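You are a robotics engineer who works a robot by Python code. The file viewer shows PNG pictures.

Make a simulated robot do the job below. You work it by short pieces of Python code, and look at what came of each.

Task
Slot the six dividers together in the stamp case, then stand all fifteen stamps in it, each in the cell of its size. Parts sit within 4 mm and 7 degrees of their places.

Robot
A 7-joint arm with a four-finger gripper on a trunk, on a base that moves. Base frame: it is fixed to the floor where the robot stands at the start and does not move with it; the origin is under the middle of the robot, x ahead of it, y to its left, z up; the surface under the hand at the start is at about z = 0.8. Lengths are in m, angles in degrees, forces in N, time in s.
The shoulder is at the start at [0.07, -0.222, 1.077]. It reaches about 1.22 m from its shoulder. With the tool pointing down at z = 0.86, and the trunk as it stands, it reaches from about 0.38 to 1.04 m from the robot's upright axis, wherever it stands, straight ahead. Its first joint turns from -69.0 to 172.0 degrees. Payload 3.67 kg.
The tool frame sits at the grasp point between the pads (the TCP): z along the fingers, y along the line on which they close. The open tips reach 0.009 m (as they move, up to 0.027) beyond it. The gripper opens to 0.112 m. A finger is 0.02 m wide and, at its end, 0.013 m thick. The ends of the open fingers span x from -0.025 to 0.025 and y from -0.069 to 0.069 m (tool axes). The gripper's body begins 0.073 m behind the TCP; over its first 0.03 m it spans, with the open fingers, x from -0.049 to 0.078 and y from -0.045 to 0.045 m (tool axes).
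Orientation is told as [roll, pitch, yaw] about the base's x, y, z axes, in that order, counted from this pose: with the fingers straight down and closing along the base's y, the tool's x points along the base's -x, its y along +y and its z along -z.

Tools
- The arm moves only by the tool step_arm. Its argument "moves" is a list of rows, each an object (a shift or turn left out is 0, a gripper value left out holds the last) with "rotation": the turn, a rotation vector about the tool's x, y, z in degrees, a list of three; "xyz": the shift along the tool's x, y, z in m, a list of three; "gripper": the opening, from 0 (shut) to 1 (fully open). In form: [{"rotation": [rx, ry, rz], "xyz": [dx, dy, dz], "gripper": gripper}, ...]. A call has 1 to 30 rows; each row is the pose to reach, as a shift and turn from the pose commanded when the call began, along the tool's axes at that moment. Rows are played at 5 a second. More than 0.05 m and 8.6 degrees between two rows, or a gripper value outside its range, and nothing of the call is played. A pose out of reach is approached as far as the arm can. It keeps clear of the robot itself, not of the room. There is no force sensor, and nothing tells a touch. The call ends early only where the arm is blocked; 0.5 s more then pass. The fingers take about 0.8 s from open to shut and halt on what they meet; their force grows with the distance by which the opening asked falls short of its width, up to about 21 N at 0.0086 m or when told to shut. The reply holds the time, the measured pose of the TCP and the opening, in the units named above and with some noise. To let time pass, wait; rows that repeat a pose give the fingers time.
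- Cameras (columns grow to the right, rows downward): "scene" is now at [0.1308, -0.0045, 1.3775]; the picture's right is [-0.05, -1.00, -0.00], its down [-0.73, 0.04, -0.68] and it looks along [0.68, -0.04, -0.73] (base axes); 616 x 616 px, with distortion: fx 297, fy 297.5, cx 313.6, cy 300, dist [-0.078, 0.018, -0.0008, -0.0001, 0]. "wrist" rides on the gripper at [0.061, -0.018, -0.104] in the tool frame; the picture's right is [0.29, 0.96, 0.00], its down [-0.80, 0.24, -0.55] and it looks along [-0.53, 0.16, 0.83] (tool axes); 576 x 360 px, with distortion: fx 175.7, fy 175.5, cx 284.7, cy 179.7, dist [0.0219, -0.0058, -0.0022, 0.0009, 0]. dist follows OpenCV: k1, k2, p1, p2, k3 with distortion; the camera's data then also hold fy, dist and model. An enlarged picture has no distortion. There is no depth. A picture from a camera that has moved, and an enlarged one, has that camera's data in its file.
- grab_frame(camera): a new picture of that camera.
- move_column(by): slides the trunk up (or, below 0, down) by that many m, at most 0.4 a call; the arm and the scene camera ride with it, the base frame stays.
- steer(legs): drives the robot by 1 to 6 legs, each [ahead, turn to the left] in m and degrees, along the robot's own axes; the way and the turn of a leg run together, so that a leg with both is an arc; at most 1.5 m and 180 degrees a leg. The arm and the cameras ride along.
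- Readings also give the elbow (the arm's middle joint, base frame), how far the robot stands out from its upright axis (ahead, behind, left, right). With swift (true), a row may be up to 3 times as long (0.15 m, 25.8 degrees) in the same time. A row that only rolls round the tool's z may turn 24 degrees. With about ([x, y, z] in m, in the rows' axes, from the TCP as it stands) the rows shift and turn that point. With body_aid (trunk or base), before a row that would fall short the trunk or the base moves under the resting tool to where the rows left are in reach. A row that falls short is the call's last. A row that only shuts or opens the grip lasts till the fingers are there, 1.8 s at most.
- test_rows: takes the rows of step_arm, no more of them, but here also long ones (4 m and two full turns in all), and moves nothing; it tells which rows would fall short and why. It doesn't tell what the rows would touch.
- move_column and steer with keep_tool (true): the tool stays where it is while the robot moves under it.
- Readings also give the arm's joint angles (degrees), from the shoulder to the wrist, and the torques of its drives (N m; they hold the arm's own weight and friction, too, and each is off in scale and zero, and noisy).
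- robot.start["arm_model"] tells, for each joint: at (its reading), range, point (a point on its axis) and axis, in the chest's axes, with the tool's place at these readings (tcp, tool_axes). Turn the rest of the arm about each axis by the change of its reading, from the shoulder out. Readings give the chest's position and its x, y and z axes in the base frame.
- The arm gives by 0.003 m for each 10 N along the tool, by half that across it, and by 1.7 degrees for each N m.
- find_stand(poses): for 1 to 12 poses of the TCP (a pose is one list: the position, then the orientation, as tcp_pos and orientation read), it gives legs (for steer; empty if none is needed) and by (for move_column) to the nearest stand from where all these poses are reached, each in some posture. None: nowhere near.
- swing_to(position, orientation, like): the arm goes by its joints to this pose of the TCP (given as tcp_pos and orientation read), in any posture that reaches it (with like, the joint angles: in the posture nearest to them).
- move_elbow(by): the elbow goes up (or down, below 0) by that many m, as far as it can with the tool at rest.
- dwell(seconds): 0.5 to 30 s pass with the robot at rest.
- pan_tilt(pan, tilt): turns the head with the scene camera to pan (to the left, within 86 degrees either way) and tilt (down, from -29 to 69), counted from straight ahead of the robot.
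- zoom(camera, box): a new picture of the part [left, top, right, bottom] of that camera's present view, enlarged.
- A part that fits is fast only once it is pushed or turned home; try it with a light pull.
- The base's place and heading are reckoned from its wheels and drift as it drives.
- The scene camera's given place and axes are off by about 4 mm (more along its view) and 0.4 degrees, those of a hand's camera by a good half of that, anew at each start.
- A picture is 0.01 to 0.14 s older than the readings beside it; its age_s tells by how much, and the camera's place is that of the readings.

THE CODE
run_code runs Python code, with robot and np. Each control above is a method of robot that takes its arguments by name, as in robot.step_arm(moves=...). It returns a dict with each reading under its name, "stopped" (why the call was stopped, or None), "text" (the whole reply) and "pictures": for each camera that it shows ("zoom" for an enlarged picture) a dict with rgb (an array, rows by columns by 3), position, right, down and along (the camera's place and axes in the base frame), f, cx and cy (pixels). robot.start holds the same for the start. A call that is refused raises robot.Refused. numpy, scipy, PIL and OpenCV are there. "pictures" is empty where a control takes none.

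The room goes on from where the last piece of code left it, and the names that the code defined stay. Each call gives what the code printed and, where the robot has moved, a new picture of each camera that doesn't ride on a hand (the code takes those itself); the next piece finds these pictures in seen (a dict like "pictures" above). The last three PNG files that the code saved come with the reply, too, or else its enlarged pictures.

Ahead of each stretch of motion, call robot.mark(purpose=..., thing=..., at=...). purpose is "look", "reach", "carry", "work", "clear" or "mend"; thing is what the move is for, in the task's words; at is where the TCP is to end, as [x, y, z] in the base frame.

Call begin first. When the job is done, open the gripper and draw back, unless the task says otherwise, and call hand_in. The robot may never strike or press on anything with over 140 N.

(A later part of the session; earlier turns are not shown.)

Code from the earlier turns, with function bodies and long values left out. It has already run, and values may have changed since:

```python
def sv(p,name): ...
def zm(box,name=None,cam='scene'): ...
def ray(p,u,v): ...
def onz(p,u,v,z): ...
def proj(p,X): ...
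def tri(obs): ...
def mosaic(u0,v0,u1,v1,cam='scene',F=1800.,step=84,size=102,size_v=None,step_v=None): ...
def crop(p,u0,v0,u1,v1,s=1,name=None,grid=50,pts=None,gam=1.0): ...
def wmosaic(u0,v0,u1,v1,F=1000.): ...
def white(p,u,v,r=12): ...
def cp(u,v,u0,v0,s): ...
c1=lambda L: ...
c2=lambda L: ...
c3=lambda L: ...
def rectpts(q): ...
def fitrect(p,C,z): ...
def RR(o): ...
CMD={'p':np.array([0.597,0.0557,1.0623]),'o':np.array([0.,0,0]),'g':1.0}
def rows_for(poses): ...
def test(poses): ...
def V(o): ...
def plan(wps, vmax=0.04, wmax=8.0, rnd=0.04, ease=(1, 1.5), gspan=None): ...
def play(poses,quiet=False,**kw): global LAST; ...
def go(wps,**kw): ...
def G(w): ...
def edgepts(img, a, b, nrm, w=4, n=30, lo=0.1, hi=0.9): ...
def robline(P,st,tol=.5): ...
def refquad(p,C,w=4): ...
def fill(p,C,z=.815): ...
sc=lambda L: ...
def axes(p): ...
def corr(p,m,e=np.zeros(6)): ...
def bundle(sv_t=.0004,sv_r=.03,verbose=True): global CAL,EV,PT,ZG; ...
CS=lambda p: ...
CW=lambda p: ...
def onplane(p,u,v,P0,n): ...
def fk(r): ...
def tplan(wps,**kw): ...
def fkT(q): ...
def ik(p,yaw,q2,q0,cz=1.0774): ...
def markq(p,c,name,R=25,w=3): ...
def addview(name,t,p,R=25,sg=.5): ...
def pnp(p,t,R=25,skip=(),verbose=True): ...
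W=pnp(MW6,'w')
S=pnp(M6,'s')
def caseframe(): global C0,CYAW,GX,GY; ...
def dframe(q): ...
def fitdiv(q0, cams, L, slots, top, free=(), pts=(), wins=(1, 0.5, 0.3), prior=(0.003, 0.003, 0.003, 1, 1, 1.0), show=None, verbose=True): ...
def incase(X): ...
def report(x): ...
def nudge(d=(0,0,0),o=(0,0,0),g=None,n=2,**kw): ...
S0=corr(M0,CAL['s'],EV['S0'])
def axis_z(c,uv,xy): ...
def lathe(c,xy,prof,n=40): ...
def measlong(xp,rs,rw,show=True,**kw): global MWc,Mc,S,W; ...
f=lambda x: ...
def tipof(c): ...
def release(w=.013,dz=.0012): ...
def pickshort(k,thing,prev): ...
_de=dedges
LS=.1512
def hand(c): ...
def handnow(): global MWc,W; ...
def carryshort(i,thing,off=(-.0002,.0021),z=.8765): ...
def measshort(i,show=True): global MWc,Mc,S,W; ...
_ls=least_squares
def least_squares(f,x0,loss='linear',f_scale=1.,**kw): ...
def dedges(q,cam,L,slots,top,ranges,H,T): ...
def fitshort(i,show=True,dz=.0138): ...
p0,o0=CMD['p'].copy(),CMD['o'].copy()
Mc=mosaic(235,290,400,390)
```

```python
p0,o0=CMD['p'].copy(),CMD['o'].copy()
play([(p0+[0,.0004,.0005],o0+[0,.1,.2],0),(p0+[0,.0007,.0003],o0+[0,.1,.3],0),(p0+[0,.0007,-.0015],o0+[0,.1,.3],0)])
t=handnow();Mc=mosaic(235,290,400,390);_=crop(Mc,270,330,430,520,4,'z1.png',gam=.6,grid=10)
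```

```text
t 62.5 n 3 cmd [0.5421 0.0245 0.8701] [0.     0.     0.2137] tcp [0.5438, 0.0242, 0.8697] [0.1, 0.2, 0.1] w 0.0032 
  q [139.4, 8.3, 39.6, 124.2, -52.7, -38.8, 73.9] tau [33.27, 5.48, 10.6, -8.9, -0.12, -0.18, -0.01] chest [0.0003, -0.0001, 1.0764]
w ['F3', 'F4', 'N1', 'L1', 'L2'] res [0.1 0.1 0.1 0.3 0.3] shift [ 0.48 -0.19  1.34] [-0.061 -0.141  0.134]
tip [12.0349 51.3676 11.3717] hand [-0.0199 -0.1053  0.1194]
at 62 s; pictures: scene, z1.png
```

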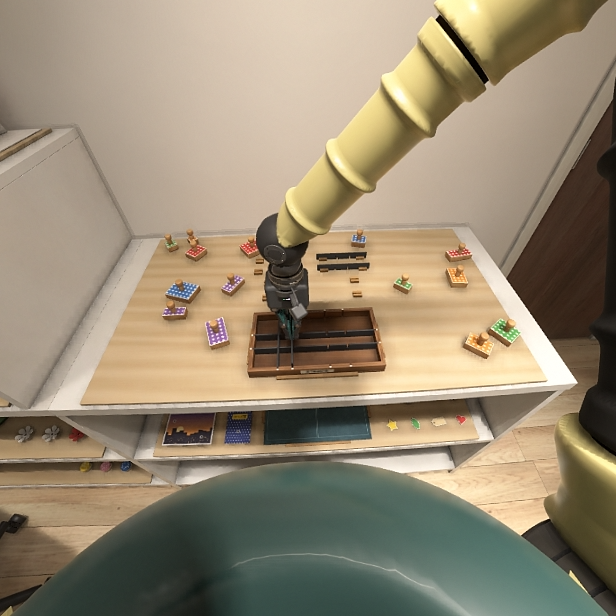

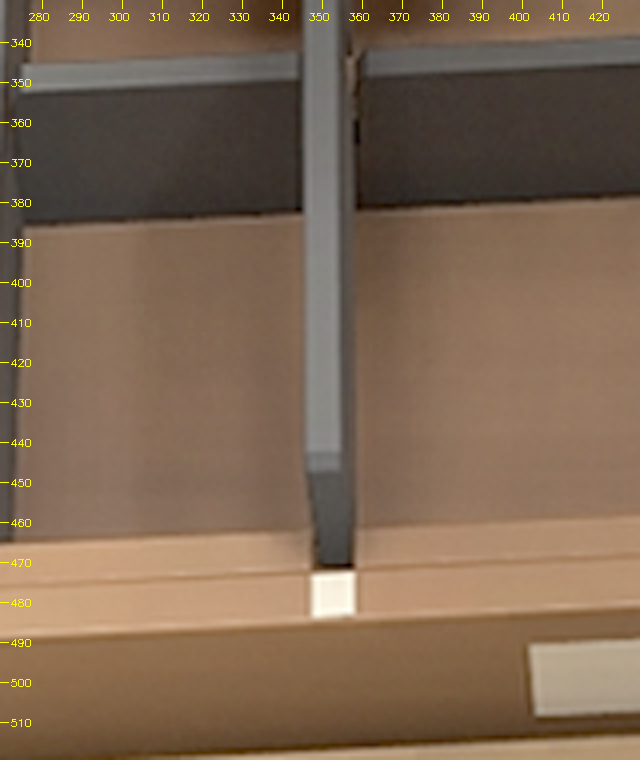

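```python
go([(CMD['p']+[0,0,-.0192],CMD['o']+[0,0,-.1],0)],vmax=.007,ease=(.7,1))
t=handnow();Mc=mosaic(235,290,400,390)
_=crop(Mc,160,200,560,540,3,'z1.png',gam=.6,grid=50)
```

```text
t 63.9 n 5 cmd [0.5421 0.0245 0.8509] [0.     0.     0.1137] tcp [0.5428, 0.0235, 0.851] [0.1, 0.3, 0.2] w 0.0032 
  q [138.0, 7.3, 38.7, 124.2, -54.1, -37.2, 74.9] tau [31.69, 4.24, 9.75, -9.38, -0.14, 0.04, -0.06] chest [0.0001, -0.0003, 1.0767]
w ['F3', 'F4', 'N1', 'L1', 'L2'] res [0.3 0.2 0.1 0.2 0.1] shift [-0.37  0.61  0.71] [ 0.036  0.04  -0.085]
tip [11.6284 51.1991 -7.7257] hand [0.1311 0.295  0.035 ]
at 64 s; pictures: scene, z1.png
```

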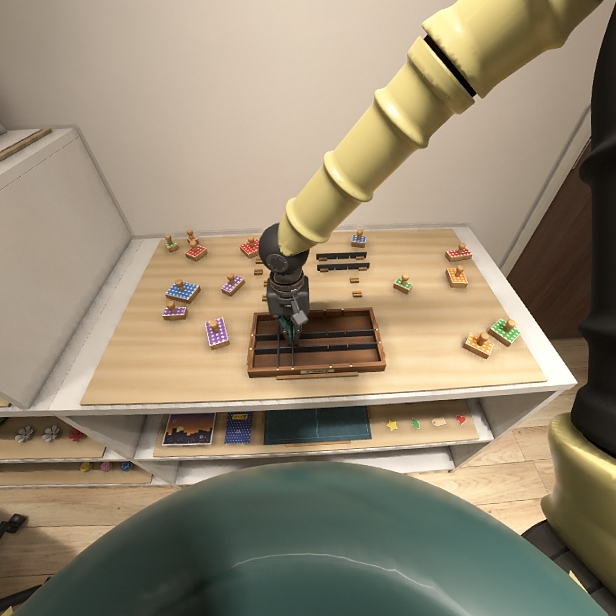

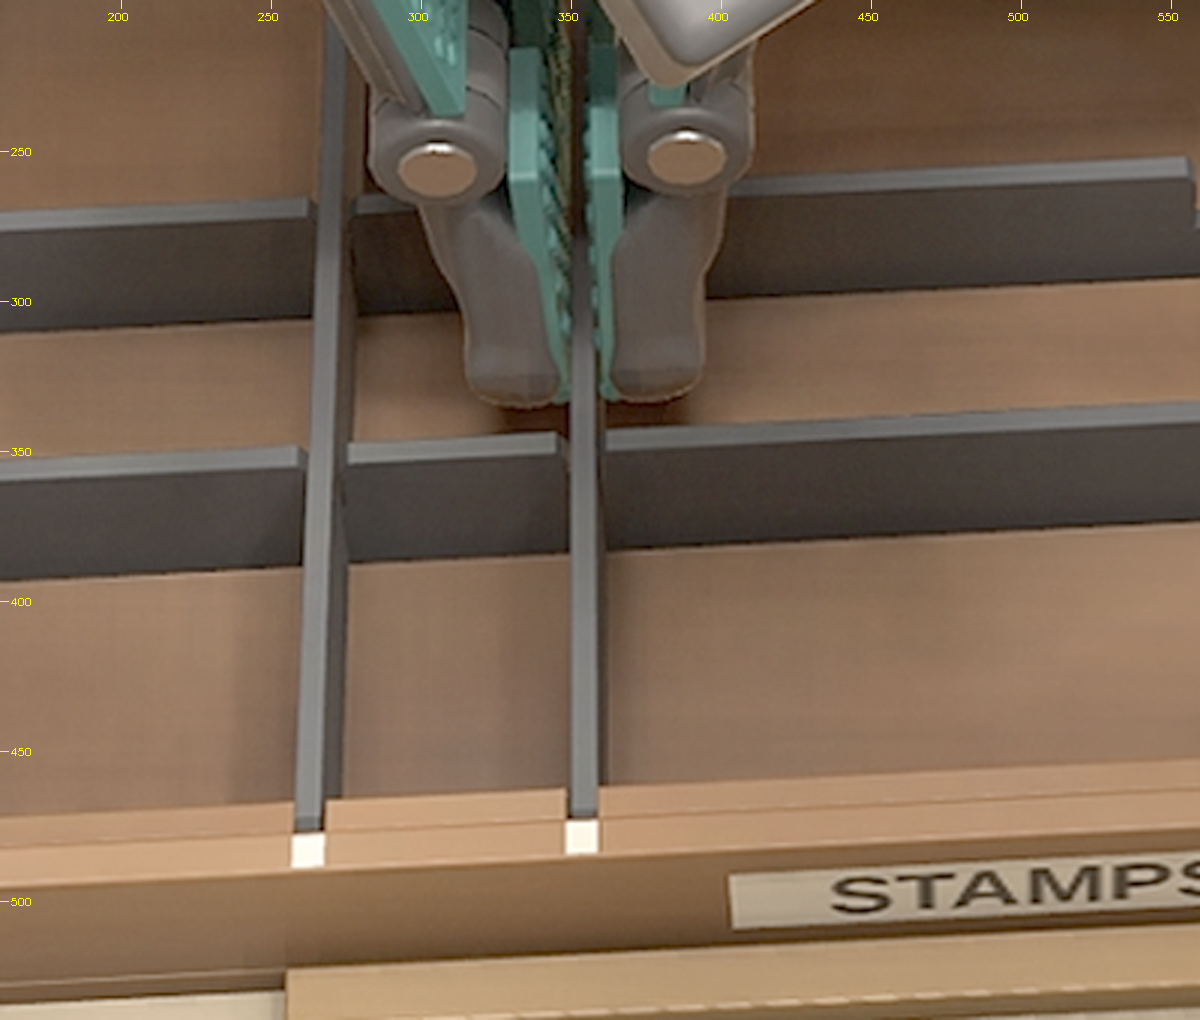

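```python
r=pickshort('S4','third short divider','second short divider')
if r['gripper_width']>.002:
    r=carryshort(2,'third short divider',off=(0,.0018),z=.879)
if r['gripper_width']>.002:
    x=measshort(2)
```

```text
t 68.5 n 17 cmd [ 0.7853 -0.1352  0.846 ] [  0.   0. -90.] tcp [0.7849, -0.1347, 0.8447] [-0.1, 0.2, -90.0] w 0.0032 
  q [132.7, 8.2, 17.8, 96.5, -28.0, -42.0, 118.0] tau [46.24, 1.31, 7.97, -15.24, -0.03, 0.45, 0.1] chest [0.0008, -0.0002, 1.0786]
t 72.6 n 18 cmd [ 0.5419 -0.0546  0.879 ] [0.     0.     0.0937] tcp [0.5423, -0.0539, 0.8796] [0.2, 0.2, 0.4] w 0.0032 
  q [142.1, 16.3, 34.5, 128.4, -55.7, -39.6, 69.2] tau [33.57, 0.06, 10.39, -8.31, -0.1, 0.17, 0.07] chest [0.0006, 0.0004, 1.0753]
w ['F4', 'N1', 'N2', 'L1', 'L2', 'R1', 'R2'] res [0.2 0.3 0.2 0.4 0.2 0.2 0.2] shift [ 0.37 -0.04  0.53] [ 0.077 -0.045  0.004]
s ['F1', 'F2', 'N1', 'N2', 'N3', 'N4', 'L1', 'L2', 'R1', 'R2'] res [0.4 0.4 0.1 0.1 0.1 0.3 0.1 0.1 0.2 0.3] shift [0.02 0.09 0.11] [ 0.018 -0.009 -0.055]
fit [ 0.5289 -0.0562  0.8428  0.4313 -0.2069  0.0156  0.1512  0.0223  0.0029] 
 sd [0.     0.     0.0002 0.0343 0.1333 0.0366]
[(0, 'top', 12, 0.1), (0, 'bot', 14, -0.2), (1, 'top', 21, -0.0), (1, 'bot', 22, 0.0), (1, 'cross', 4, 0.0), (2, 'cross', 4, 0.6), (2, 'crossb', 4, -0.8)] []
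end 1 [ 75.15 -26.78   6.72] mm (case frame, z above rim)
end -1 [-76.05 -27.67   7.26] mm (case frame, z above rim)
groove y -27.50365836419763 tip [ 11.9923 -27.3875  19.9465] hand [0.2823 0.1027 0.2485]
at 73 s; pictures: scene, z1.png, z2.png, z3.png
```

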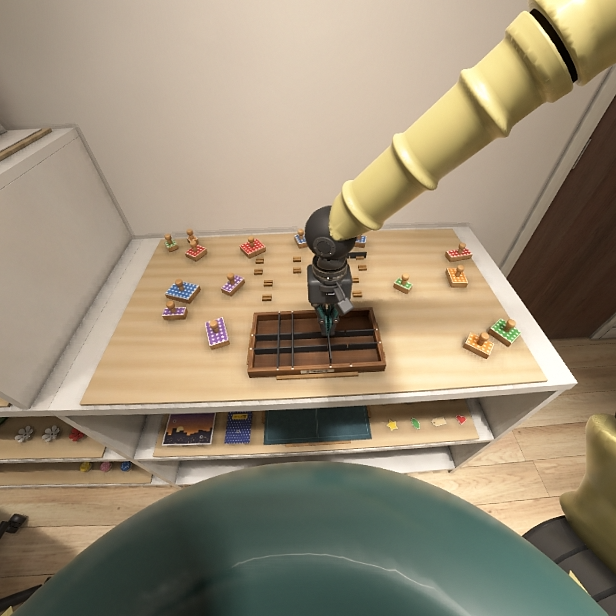

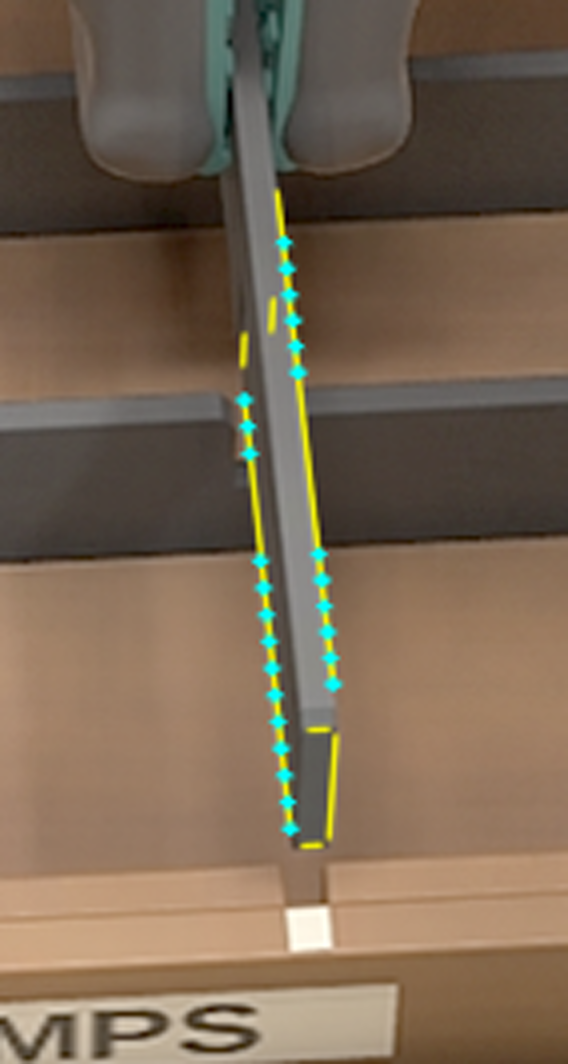

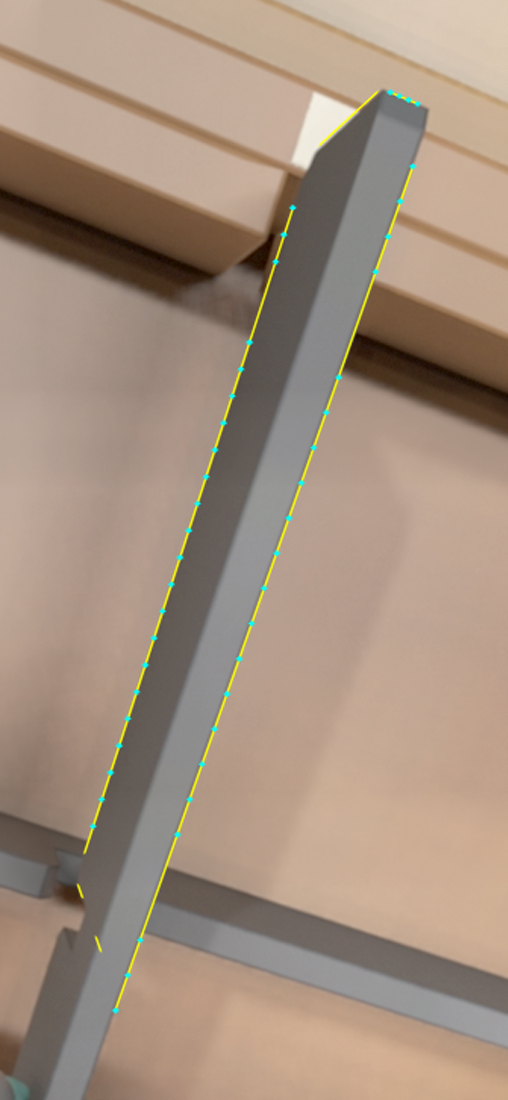

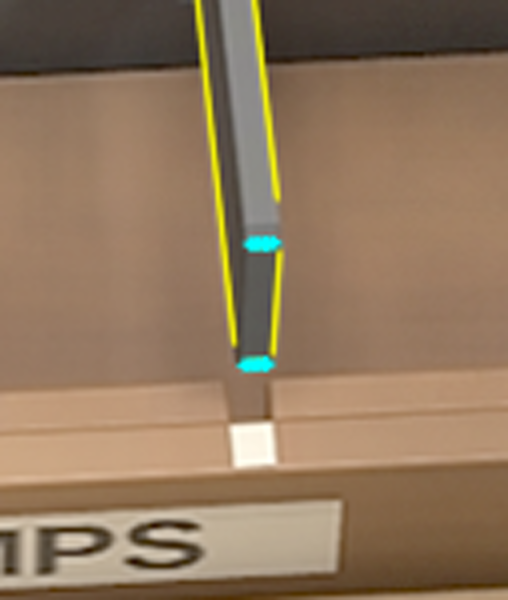

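```python
robot.mark(purpose='carry',thing='third short divider',at=list(CMD['p']+[.0004,-.0003,-.0052]))
nudge([.0004,-.0003,-.0052],[0,0,-.25])
x=measshort(2,show=False);_=crop(Mc,500,330,660,520,4,'z1.png',gam=.6,grid=10)
```

```text
t 73.3 n 2 cmd [ 0.5423 -0.0549  0.8738] [ 0.      0.     -0.1563] tcp [0.5444, -0.0554, 0.8739] [0.2, 0.1, -0.2] w 0.0032 
  q [141.8, 15.8, 34.0, 128.4, -55.9, -38.8, 69.8] tau [33.35, 0.08, 9.96, -8.25, 0.03, 0.18, 0.15] chest [0.0005, 0.0004, 1.0753]
w ['N1', 'N2', 'L1', 'L2', 'R1', 'R2'] res [0.3 0.2 0.1 0.2 0.3 0.3] shift [ 0.36 -0.11  0.01] [ 0.072 -0.004 -0.029]
s ['F1', 'F2', 'N1', 'N2', 'N3', 'N4', 'L1', 'L2', 'R1', 'R2'] res [0.4 0.3 0.  0.  0.2 0.3 0.1 0.1 0.2 0.3] shift [-0.02  0.1   0.11] [ 0.02  -0.007 -0.053]
fit [ 0.5291 -0.0567  0.8376 -0.0779 -0.1697  0.0498  0.1512  0.0223  0.0029] 
 sd [0.     0.     0.0002 0.0358 0.1345 0.0378]
[(0, 'top', 13, 0.1), (0, 'bot', 14, -0.2), (1, 'top', 21, -0.0), (1, 'bot', 20, 0.0), (1, 'cross', 4, -0.0), (2, 'cross', 4, 0.6), (2, 'crossb', 4, -0.8)] []
end 1 [ 75.34 -27.93   1.53] mm (case frame, z above rim)
end -1 [-75.86 -27.48   1.98] mm (case frame, z above rim)
groove y -27.50365836419763 tip [ 12.2036 -28.0075  14.865 ] hand [ 0.3199  0.0787 -0.2593]
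at 73 s; pictures: scene, z1.png
```

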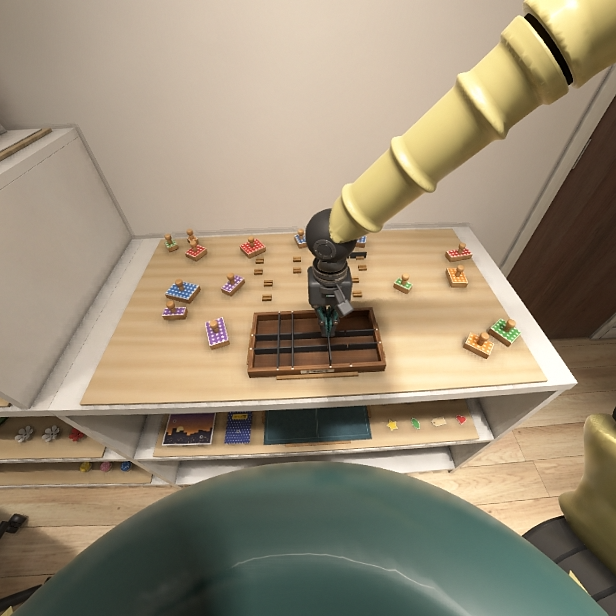

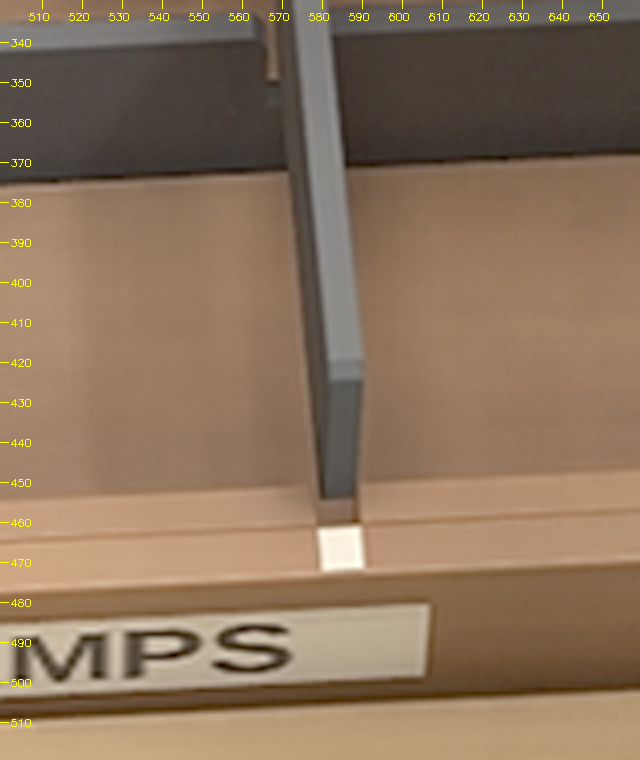

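```python
p0,o0=CMD['p'].copy(),CMD['o'].copy()
robot.mark(purpose='work',thing='third short divider',at=list(p0+[.0002,.0003,-.025]))
play([(p0+[.0001,.00025,-.0015],o0,0),(p0+[.0002,.00035,-.0035],o0,0),(p0+[.0002,.0004,-.006],o0,0)])
t=handnow();Mc=mosaic(235,290,400,390);_=crop(Mc,500,330,660,520,4,'z1.png',gam=.6,grid=10)
```

```text
t 74.4 n 3 cmd [ 0.5425 -0.0545  0.8678] [ 0.      0.     -0.1563] tcp [0.5423, -0.0545, 0.8704] [0.3, -0.6, -0.2] w 0.0032 
  q [142.1, 15.0, 33.4, 128.8, -56.8, -37.5, 70.8] tau [28.63, 0.3, 9.08, -7.13, 0.17, 0.07, -0.03] chest [0.0001, 0.0002, 1.0754]
w ['N1', 'N2', 'L1', 'L2', 'R1', 'R2'] res [0.3 0.1 0.2 0.1 0.3 0.3] shift [ 0.11 -1.21  1.22] [-0.114  0.076 -0.17 ]
tip [ 12.2171 -27.8955  11.2422] hand [ 0.1985 -0.6105 -0.3707]
at 74 s; pictures: scene, z1.png
```

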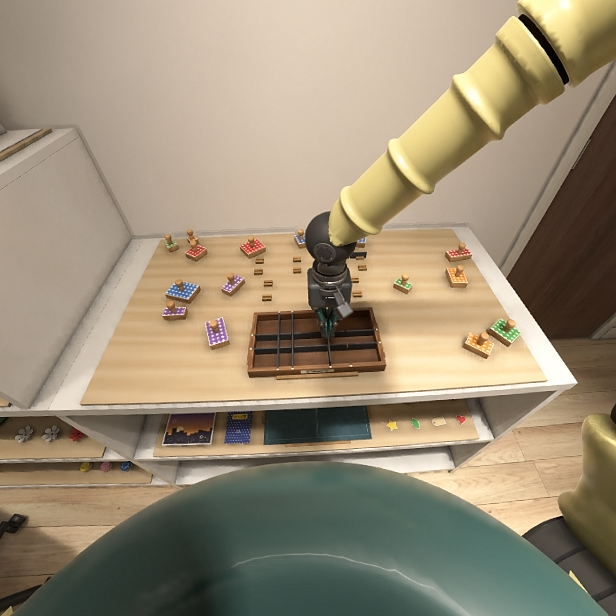

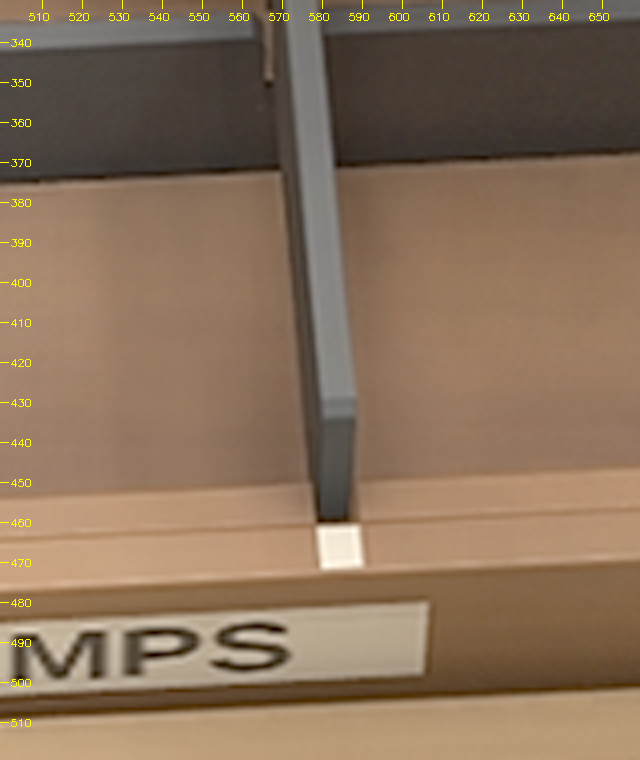

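```python
p0,o0=CMD['p'].copy(),CMD['o'].copy()
play([(p0+[0,.0003,.0012],o0+[0,0,.2],0),(p0+[0,.0005,.001],o0+[0,0,.33],0),(p0+[0,.0005,-.001],o0+[0,0,.33],0)])
t=handnow();Mc=mosaic(235,290,400,390);_=crop(Mc,500,330,660,520,4,'z1.png',gam=.6,grid=10)
```

```text
t 75.4 n 3 cmd [ 0.5425 -0.054   0.8668] [0.     0.     0.1737] tcp [0.5432, -0.0544, 0.8675] [0.1, 0.1, 0.2] w 0.0032 
  q [141.4, 15.1, 33.5, 128.4, -56.4, -37.9, 70.0] tau [32.9, -0.7, 9.85, -8.92, 0.07, 0.08, 0.13] chest [0.0003, 0.0002, 1.0752]
w ['N1', 'N2', 'N3', 'L1', 'L2', 'R1', 'R2'] res [0.3 0.1 0.1 0.3 0.2 0.1 0.2] shift [ 0.85 -0.56  0.87] [-0.104 -0.029 -0.042]
tip [ 12.6128 -27.7466   7.2899] hand [0.0405 0.1154 0.0528]
at 75 s; pictures: scene, z1.png
```

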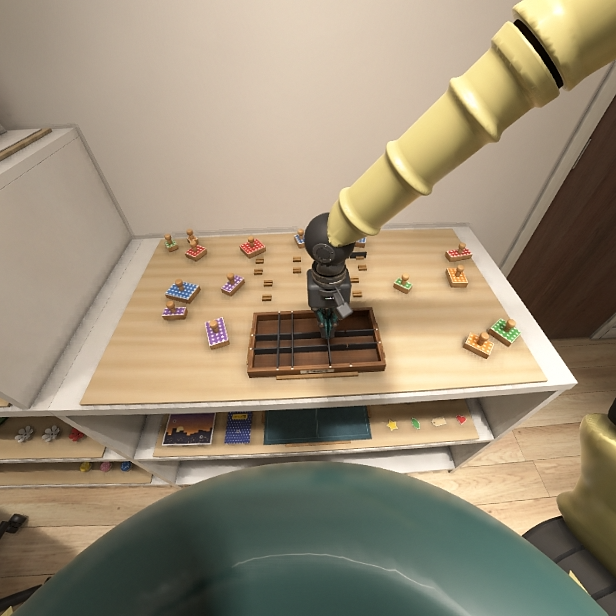

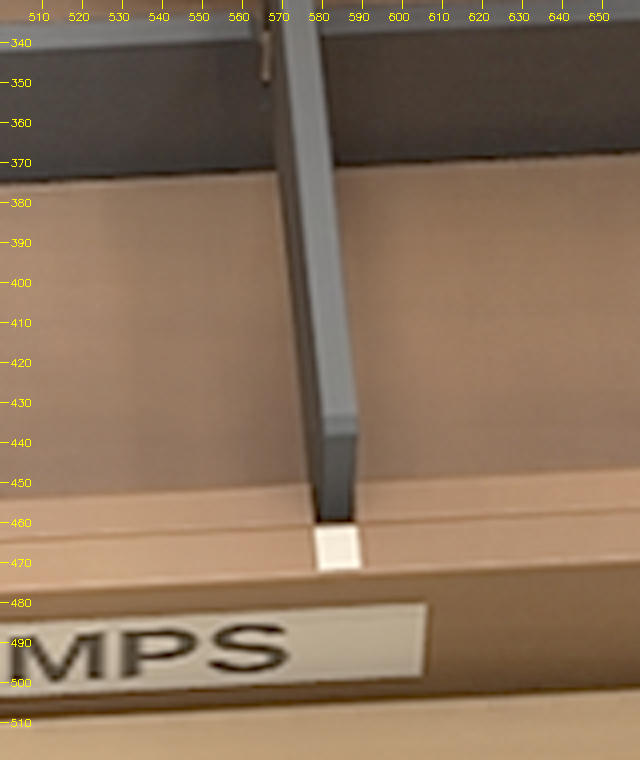

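```python
go([(CMD['p']+[-.0002,-.0002,-.0175],CMD['o']+[0,0,-.05],0)],vmax=.007,ease=(.7,1))
t=handnow();Mc=mosaic(235,290,400,390)
_=crop(Mc,380,200,780,540,3,'z1.png',gam=.6,grid=50)
```

```text
t 76.6 n 5 cmd [ 0.5423 -0.0542  0.8493] [0.     0.     0.1237] tcp [0.5436, -0.0545, 0.8501] [0.2, 0.4, 0.2] w 0.0032 
  q [139.8, 14.4, 32.9, 128.3, -58.1, -36.6, 71.1] tau [31.12, 0.38, 8.24, -7.05, -0.04, 0.01, 0.13] chest [-0.0003, -0.0004, 1.0784]
w ['N1', 'N2', 'L1', 'L2', 'R1', 'R2'] res [0.4 0.1 0.2 0.2 0.2 0.2] shift [-0.46  0.74  0.26] [-0.055  0.046 -0.107]
tip [ 12.2908 -27.6726  -9.01  ] hand [0.1671 0.4385 0.0507]
at 77 s; pictures: scene, z1.png
```

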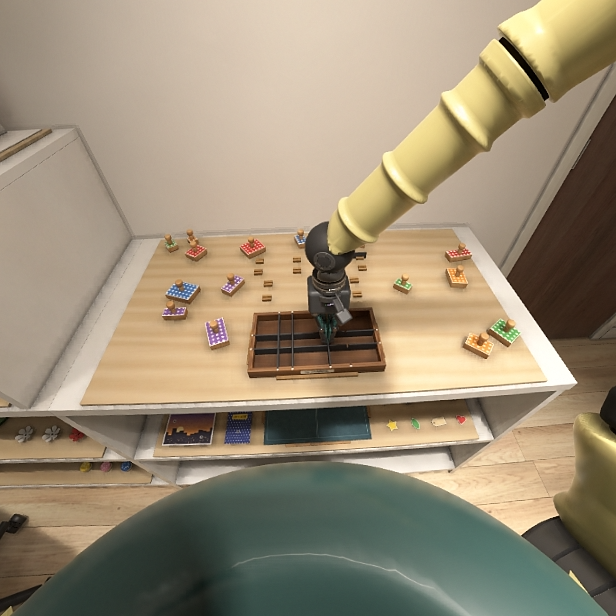

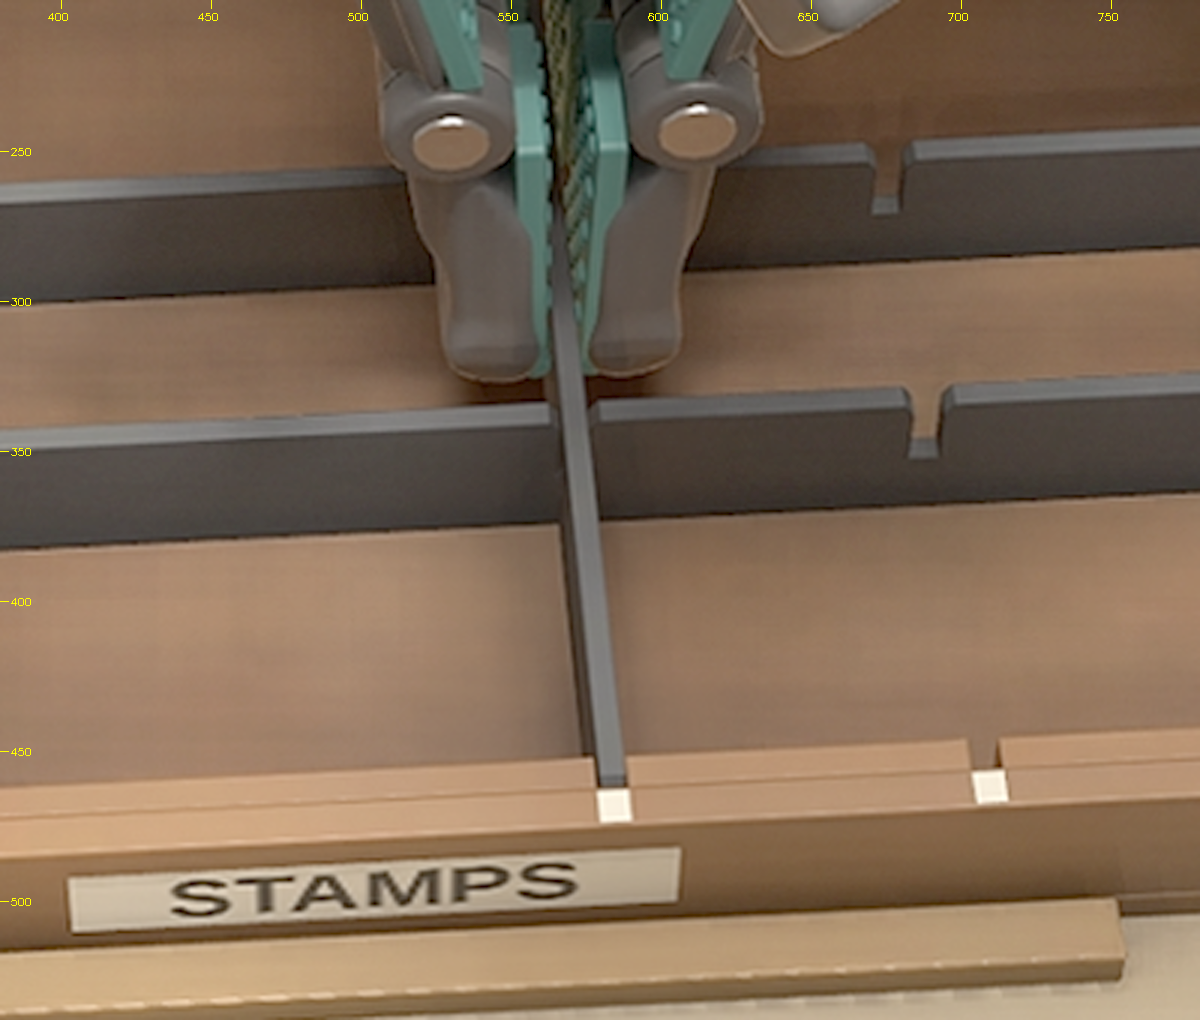

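```python
r=pickshort('S3','fourth short divider','third short divider')
if r['gripper_width']>.002:
    r=carryshort(3,'fourth short divider',off=(.0002,.0017),z=.879)
if r['gripper_width']>.002:
    x=measshort(3)
```

```text
t 81.3 n 17 cmd [ 0.8353 -0.11    0.846 ] [ 0.  0. 90.] tcp [0.8366, -0.109, 0.8451] [0.0, 0.0, 90.0] w 0.0033 
  q [114.8, 25.2, 50.2, 87.5, -63.8, -64.7, -41.6] tau [50.27, -1.97, 18.6, -10.06, 0.04, 0.26, 0.06] chest [-0.001, -0.0012, 1.0768]
t 85.2 n 18 cmd [ 0.5422 -0.0978  0.879 ] [0.     0.     0.0937] tcp [0.5432, -0.0978, 0.8789] [0.1, -0.1, 0.0] w 0.0033 
  q [142.8, 21.4, 31.9, 130.1, -59.4, -41.0, 68.4] tau [31.81, -2.31, 11.16, -8.65, 0.08, 0.18, 0.12] chest [-0.0002, -0.0014, 1.0774]
w ['F1', 'N1', 'N2', 'N3', 'N4', 'L1', 'L2', 'R1', 'R2'] res [0.2 0.4 0.2 0.1 0.1 0.4 0.2 0.2 0.2] shift [-0.65 -0.61 -0.21] [ 0.106 -0.073 -0.162]
s ['F1', 'F2', 'F3', 'N1', 'N2', 'N3', 'N4', 'L1', 'L2', 'R1', 'R2'] res [0.3 0.3 0.2 0.1 0.1 0.2 0.3 0.1 0.2 0.2 0.3] shift [-0.06  0.22  0.23] [ 0.038 -0.011 -0.079]
fit [ 0.5301 -0.0998  0.8427 -0.005   0.0108  0.0608  0.1512  0.0223  0.0029] 
 sd [0.     0.     0.0001 0.0348 0.1342 0.0365]
[(0, 'top', 13, 0.1), (0, 'bot', 14, -0.2), (1, 'top', 20, -0.0), (1, 'bot', 24, 0.0), (1, 'cross', 4, -0.0), (2, 'cross', 4, 1.2), (2, 'crossb', 4, -0.2)] []
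end 1 [ 76.21 -71.01   6.96] mm (case frame, z above rim)
end -1 [-74.99 -70.75   6.93] mm (case frame, z above rim)
groove y -70.57491363961613 tip [ 11.7971 -71.1797  19.7001] hand [ 0.2178 -0.0984 -0.1999]
at 85 s; pictures: scene, z1.png, z2.png, z3.png
```

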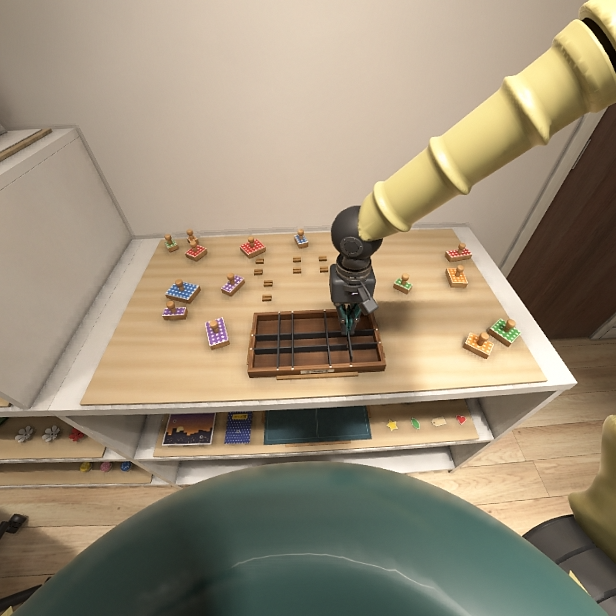

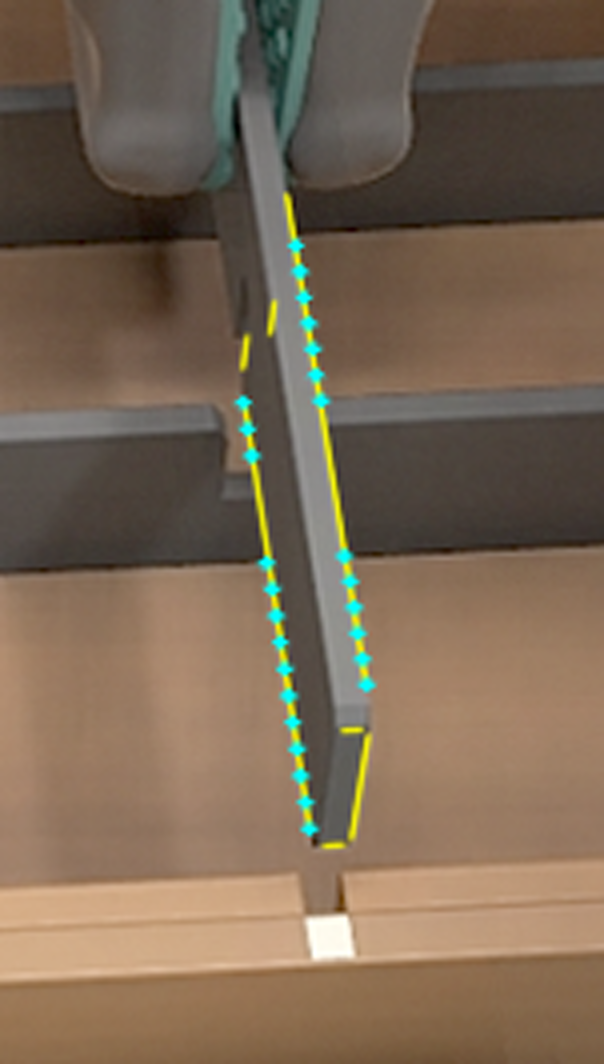

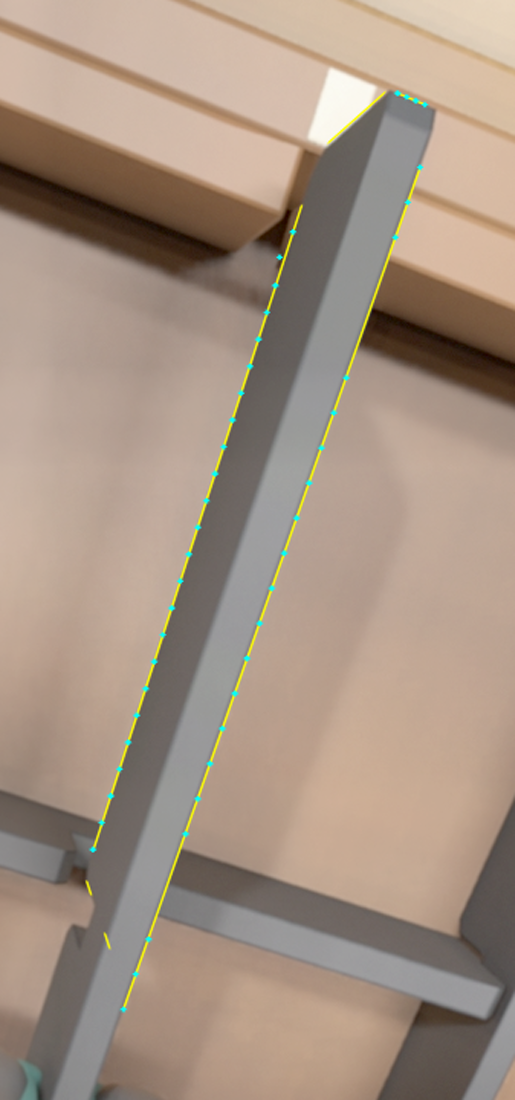

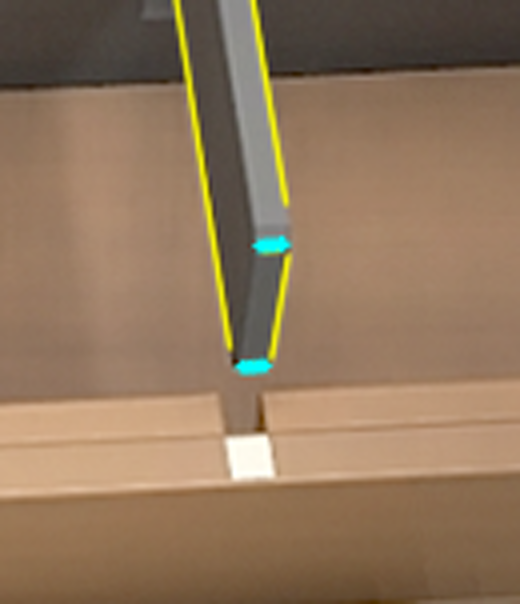

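```python
robot.mark(purpose='carry',thing='fourth short divider',at=list(CMD['p']+[-.0005,.0004,-.0052]))
nudge([-.0005,.0004,-.0052],[0,0,.1])
x=measshort(3,show=False);_=crop(Mc,620,330,780,520,4,'z1.png',gam=.6,grid=10)
```

```text
t 85.9 n 2 cmd [ 0.5417 -0.0974  0.8738] [0.     0.     0.1937] tcp [0.5425, -0.0983, 0.8734] [0.0, 0.0, 0.0] w 0.0033 
  q [142.4, 20.9, 31.6, 130.2, -59.8, -40.3, 68.8] tau [33.0, -2.55, 11.25, -8.38, 0.0, 0.2, 0.14] chest [-0.0, -0.0013, 1.0774]
w ['F1', 'N1', 'N2', 'N3', 'N4', 'L1', 'L2', 'R1', 'R2'] res [0.2 0.3 0.2 0.1 0.2 0.4 0.3 0.1 0.4] shift [ 0.39 -0.35  0.43] [ 0.059 -0.016 -0.218]
s ['F1', 'F2', 'F3', 'N1', 'N2', 'N3', 'N4', 'L1', 'L2', 'R1', 'R2'] res [0.3 0.3 0.1 0.1 0.1 0.2 0.4 0.  0.1 0.2 0.3] shift [0.07 0.23 0.13] [ 0.033 -0.012 -0.086]
fit [ 0.53   -0.0993  0.8376  0.0054 -0.0363 -0.0027  0.1512  0.0223  0.0029] 
 sd [0.     0.     0.0001 0.0342 0.1275 0.0367]
[(0, 'top', 13, 0.1), (0, 'bot', 14, -0.1), (1, 'top', 21, -0.0), (1, 'bot', 22, 0.0), (1, 'cross', 4, 0.0), (2, 'cross', 4, 0.4), (2, 'crossb', 4, -1.0)] []
end 1 [ 76.17 -70.46   1.77] mm (case frame, z above rim)
end -1 [-75.03 -70.23   1.86] mm (case frame, z above rim)
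groove y -70.57491363961613 tip [ 11.7373 -70.5975  14.4605] hand [ 0.1278 -0.0545 -0.1778]
at 86 s; pictures: scene, z1.png
```

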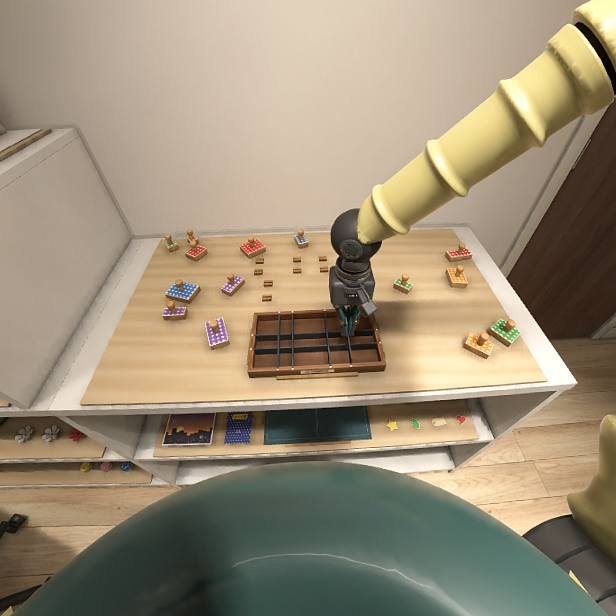

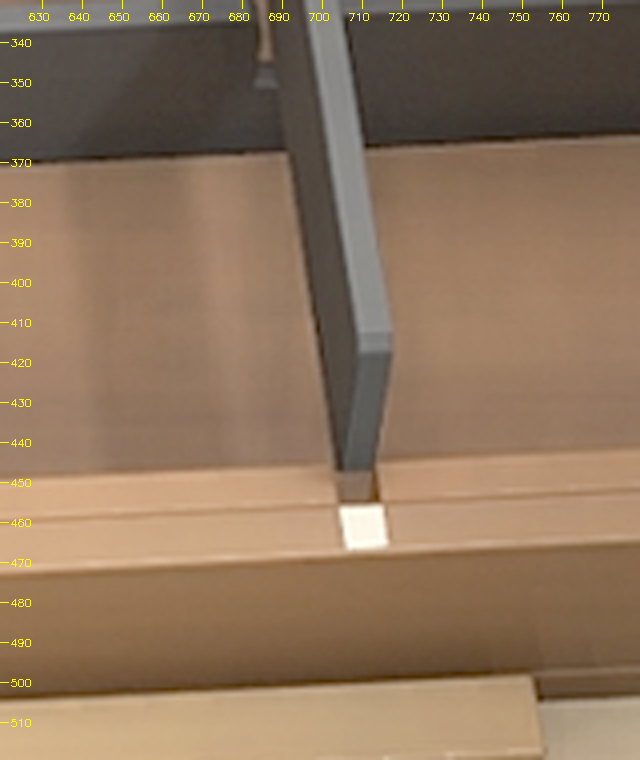

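```python
p0,o0=CMD['p'].copy(),CMD['o'].copy();t0=incase(tipof(W));h0=hand(W)
robot.mark(purpose='work',thing='fourth short divider',at=list(p0+[-.0004,-.0002,-.025]))
play([(p0+[-.0003,-.00015,-.0015],o0,0),(p0+[-.0004,-.0002,-.0035],o0,0),(p0+[-.0004,-.0002,-.006],o0,0)])
t=handnow()
if t0[2]-t[2]>.0052 and abs(hand(W)[1]-h0[1])<.35:
    go([(CMD['p']+[0,0,-(t[2]+.0096+.0012)],CMD['o'].copy(),0)],vmax=.007,ease=(.7,1));t=handnow()
Mc=mosaic(235,290,400,390);_=crop(Mc,500,200,900,540,3,'z1.png',gam=.6,grid=50)
```

```text
t 86.8 n 3 cmd [ 0.5413 -0.0976  0.8678] [0.     0.     0.1937] tcp [0.5426, -0.097, 0.8696] [0.1, -0.7, 0.1] w 0.0033 
  q [142.6, 20.3, 31.0, 130.7, -61.0, -39.0, 69.7] tau [28.04, -4.19, 10.0, -7.18, 0.04, 0.07, 0.07] chest [-0.0006, -0.0013, 1.0775]
w ['F1', 'N1', 'N2', 'N3', 'L1', 'L2', 'R1', 'R2'] res [0.2 0.3 0.3 0.2 0.4 0.4 0.1 0.4] shift [-0.42 -1.61  0.15] [-0.033 -0.008 -0.162]
tip [ 10.8837 -71.2212  11.3006] hand [ 0.1991 -0.8148 -0.1055]
at 87 s; pictures: scene, z1.png
```

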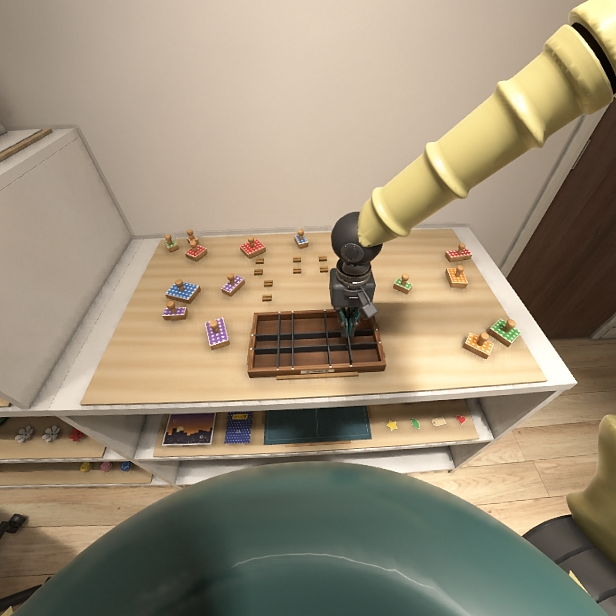

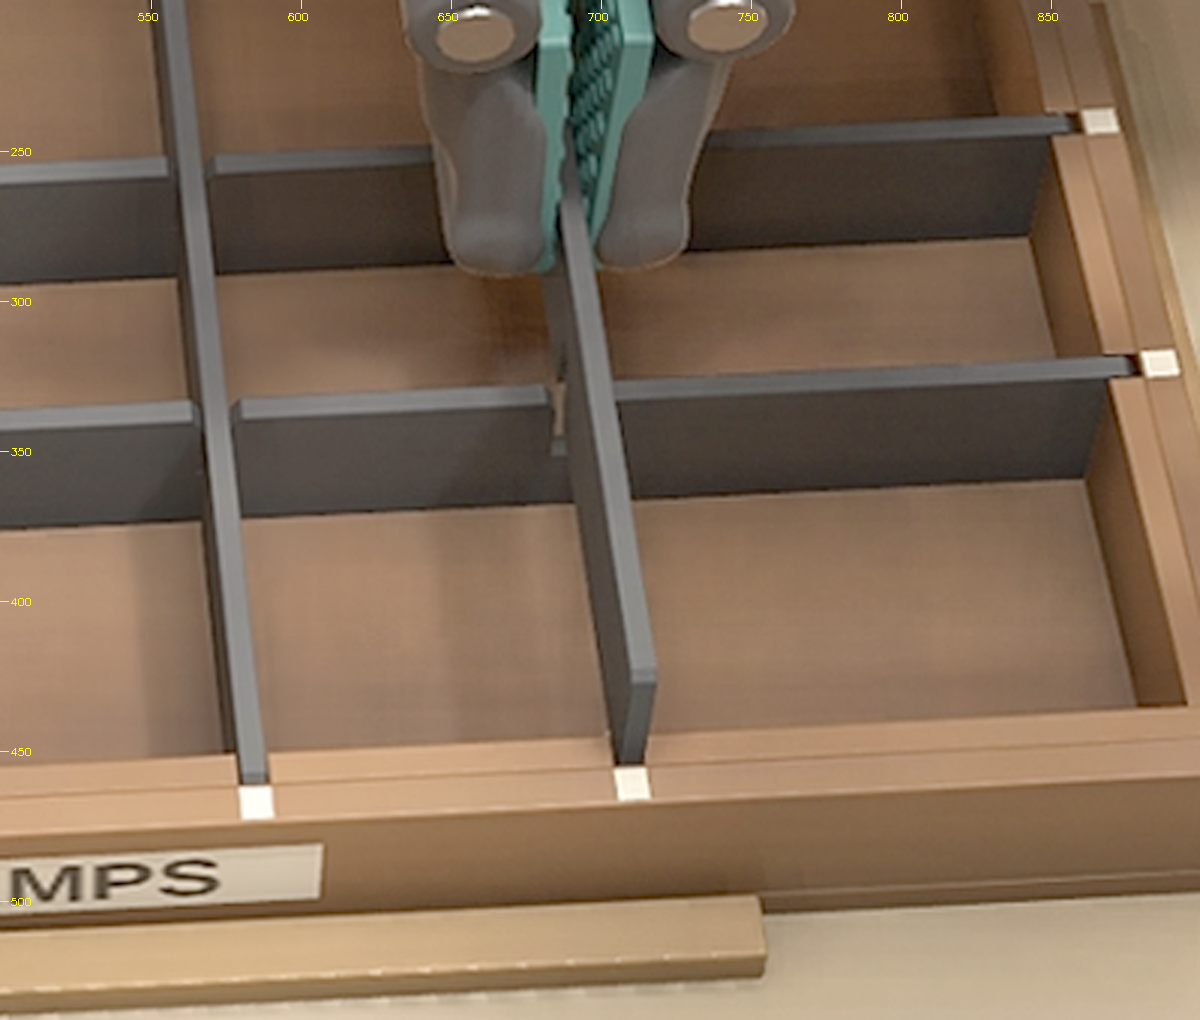

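```python
p0,o0=CMD['p'].copy(),CMD['o'].copy()
play([(p0+[0,.0003,.0014],o0+[0,0,.15],0),(p0+[.0001,.0006,.0012],o0+[0,0,.25],0),(p0+[.0001,.0006,-.001],o0+[0,0,.25],0)])
t=handnow()
if t[2]<.0088 and abs(hand(W)[1])<.35:
    go([(CMD['p']+[0,-.0002,-(t[2]+.0096+.0012)],CMD['o']+[0,0,-.15],0)],vmax=.007,ease=(.7,1));t=handnow()
Mc=mosaic(235,290,400,390);_=crop(Mc,500,200,900,540,3,'z1.png',gam=.6,grid=50)
```

```text
t 87.9 n 3 cmd [ 0.5414 -0.097   0.8668] [0.     0.     0.4437] tcp [0.5417, -0.098, 0.8667] [0.2, 0.0, 0.4] w 0.0033 
  q [142.0, 20.5, 31.1, 130.3, -60.5, -39.3, 68.9] tau [32.07, -2.78, 10.35, -8.4, -0.05, 0.07, 0.11] chest [-0.0001, -0.0014, 1.0774]
w ['F1', 'N2', 'N3', 'N4', 'L1', 'L2', 'R1', 'R2'] res [0.2 0.3 0.2 0.5 0.2 0.3 0.2 0.6] shift [ 0.75 -0.55 -0.55] [ 0.064  0.005 -0.106]
tip [ 11.2152 -70.8442   7.3314] hand [ 0.2441 -0.073   0.1897]
t 89.1 n 5 cmd [ 0.5414 -0.0972  0.8487] [0.     0.     0.2937] tcp [0.5422, -0.0982, 0.8505] [0.2, 0.1, 0.4] w 0.0033 
  q [140.4, 19.6, 30.4, 130.2, -62.2, -37.9, 70.1] tau [31.17, -1.65, 10.49, -7.64, -0.22, 0.03, -0.14] chest [-0.0003, -0.0014, 1.0779]
w ['N2', 'N3', 'L1', 'R1', 'R2'] res [0.2 0.  0.2 0.2 0.3] shift [-0.09 -0.64 -0.15] [ 0.034 -0.026 -0.138]
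tip [ 11.1466 -70.8233  -9.2484] hand [0.1771 0.0833 0.154 ]
at 89 s; pictures: scene, z1.png
```

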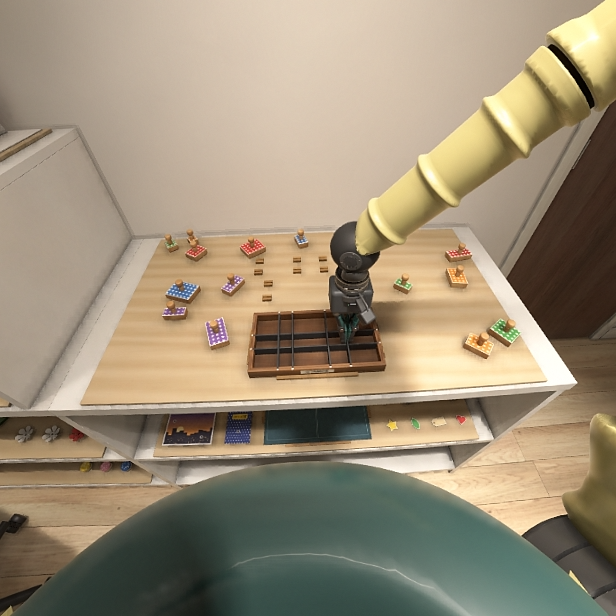

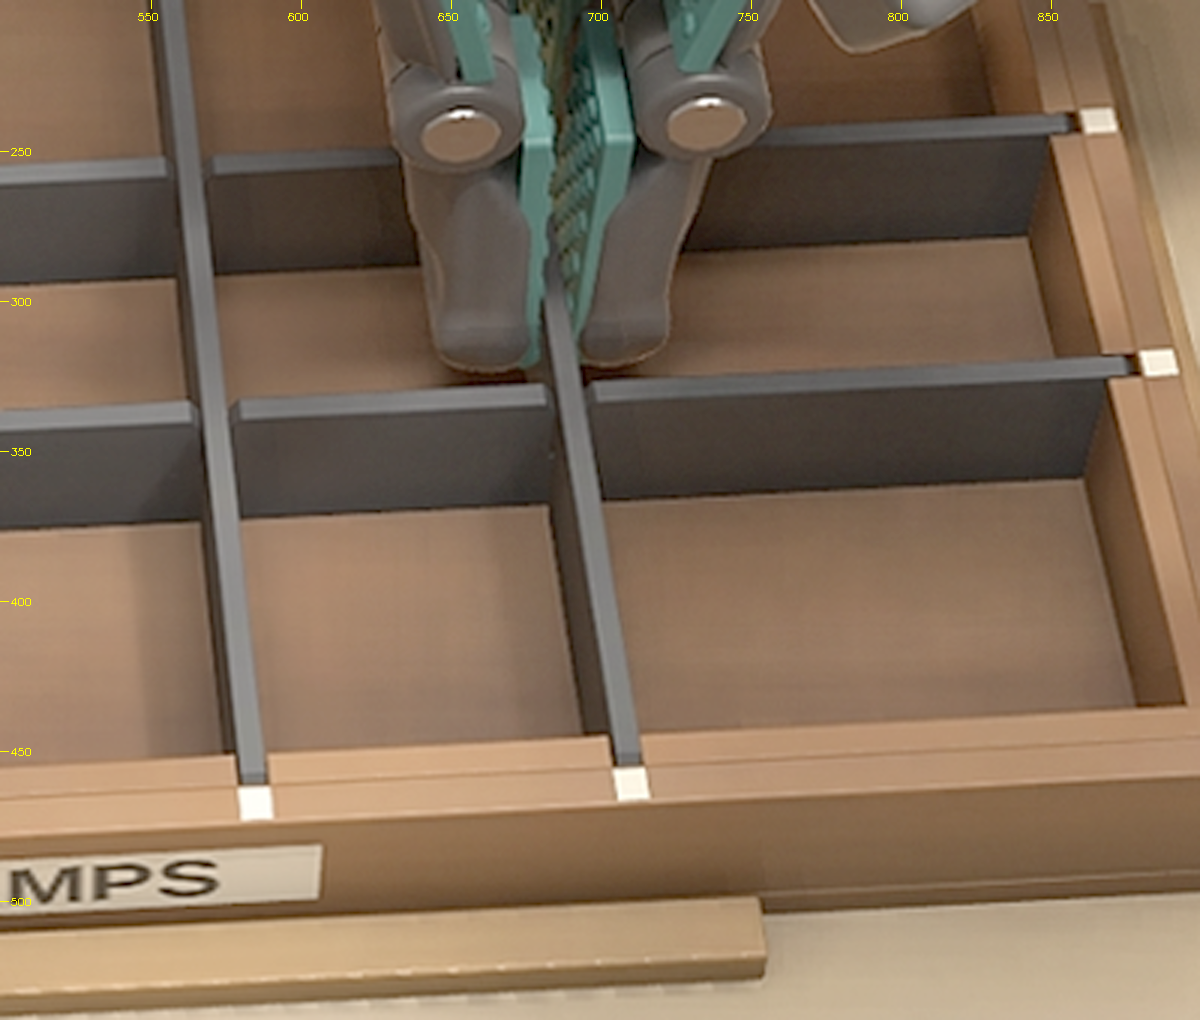

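```python
M9=mosaic(85,215,535,400);S9=pnp(M9,'s')
_=crop(M9,300,90,900,330,2.7,'z1.png',gam=1,grid=50)
_=crop(M9,1300,110,1500,290,5,'z2.png',gam=1,grid=20)
_=crop(M9,2200,70,2600,260,3,'z3.png',gam=1,grid=20)
for nm,uv,z in [('mat far L',(515,200),.808),('mat far R',(2320,134),.808),('mat near R',(2950,1088),.808),('top near R',(3160,1108),.803)]: print(nm,onz(S0,*uv,z))
```

```text
s ['F1', 'F2', 'F3', 'N1', 'N2', 'N3', 'N4', 'L1', 'L2', 'R1', 'R2'] res [0.2 0.2 0.3 0.4 0.4 0.2 0.3 0.2 0.2 0.2 0.2] shift [ 0.19  0.49 -0.1 ] [ 0.034 -0.004 -0.122]
mat far L [0.9776 0.4697 0.808 ]
mat far R [ 0.9799 -0.5305  0.808 ]
mat near R [ 0.4001 -0.5283  0.808 ]
top near R [ 0.3915 -0.5992  0.803 ]
at 89 s; pictures: z1.png, z2.png, z3.png
```

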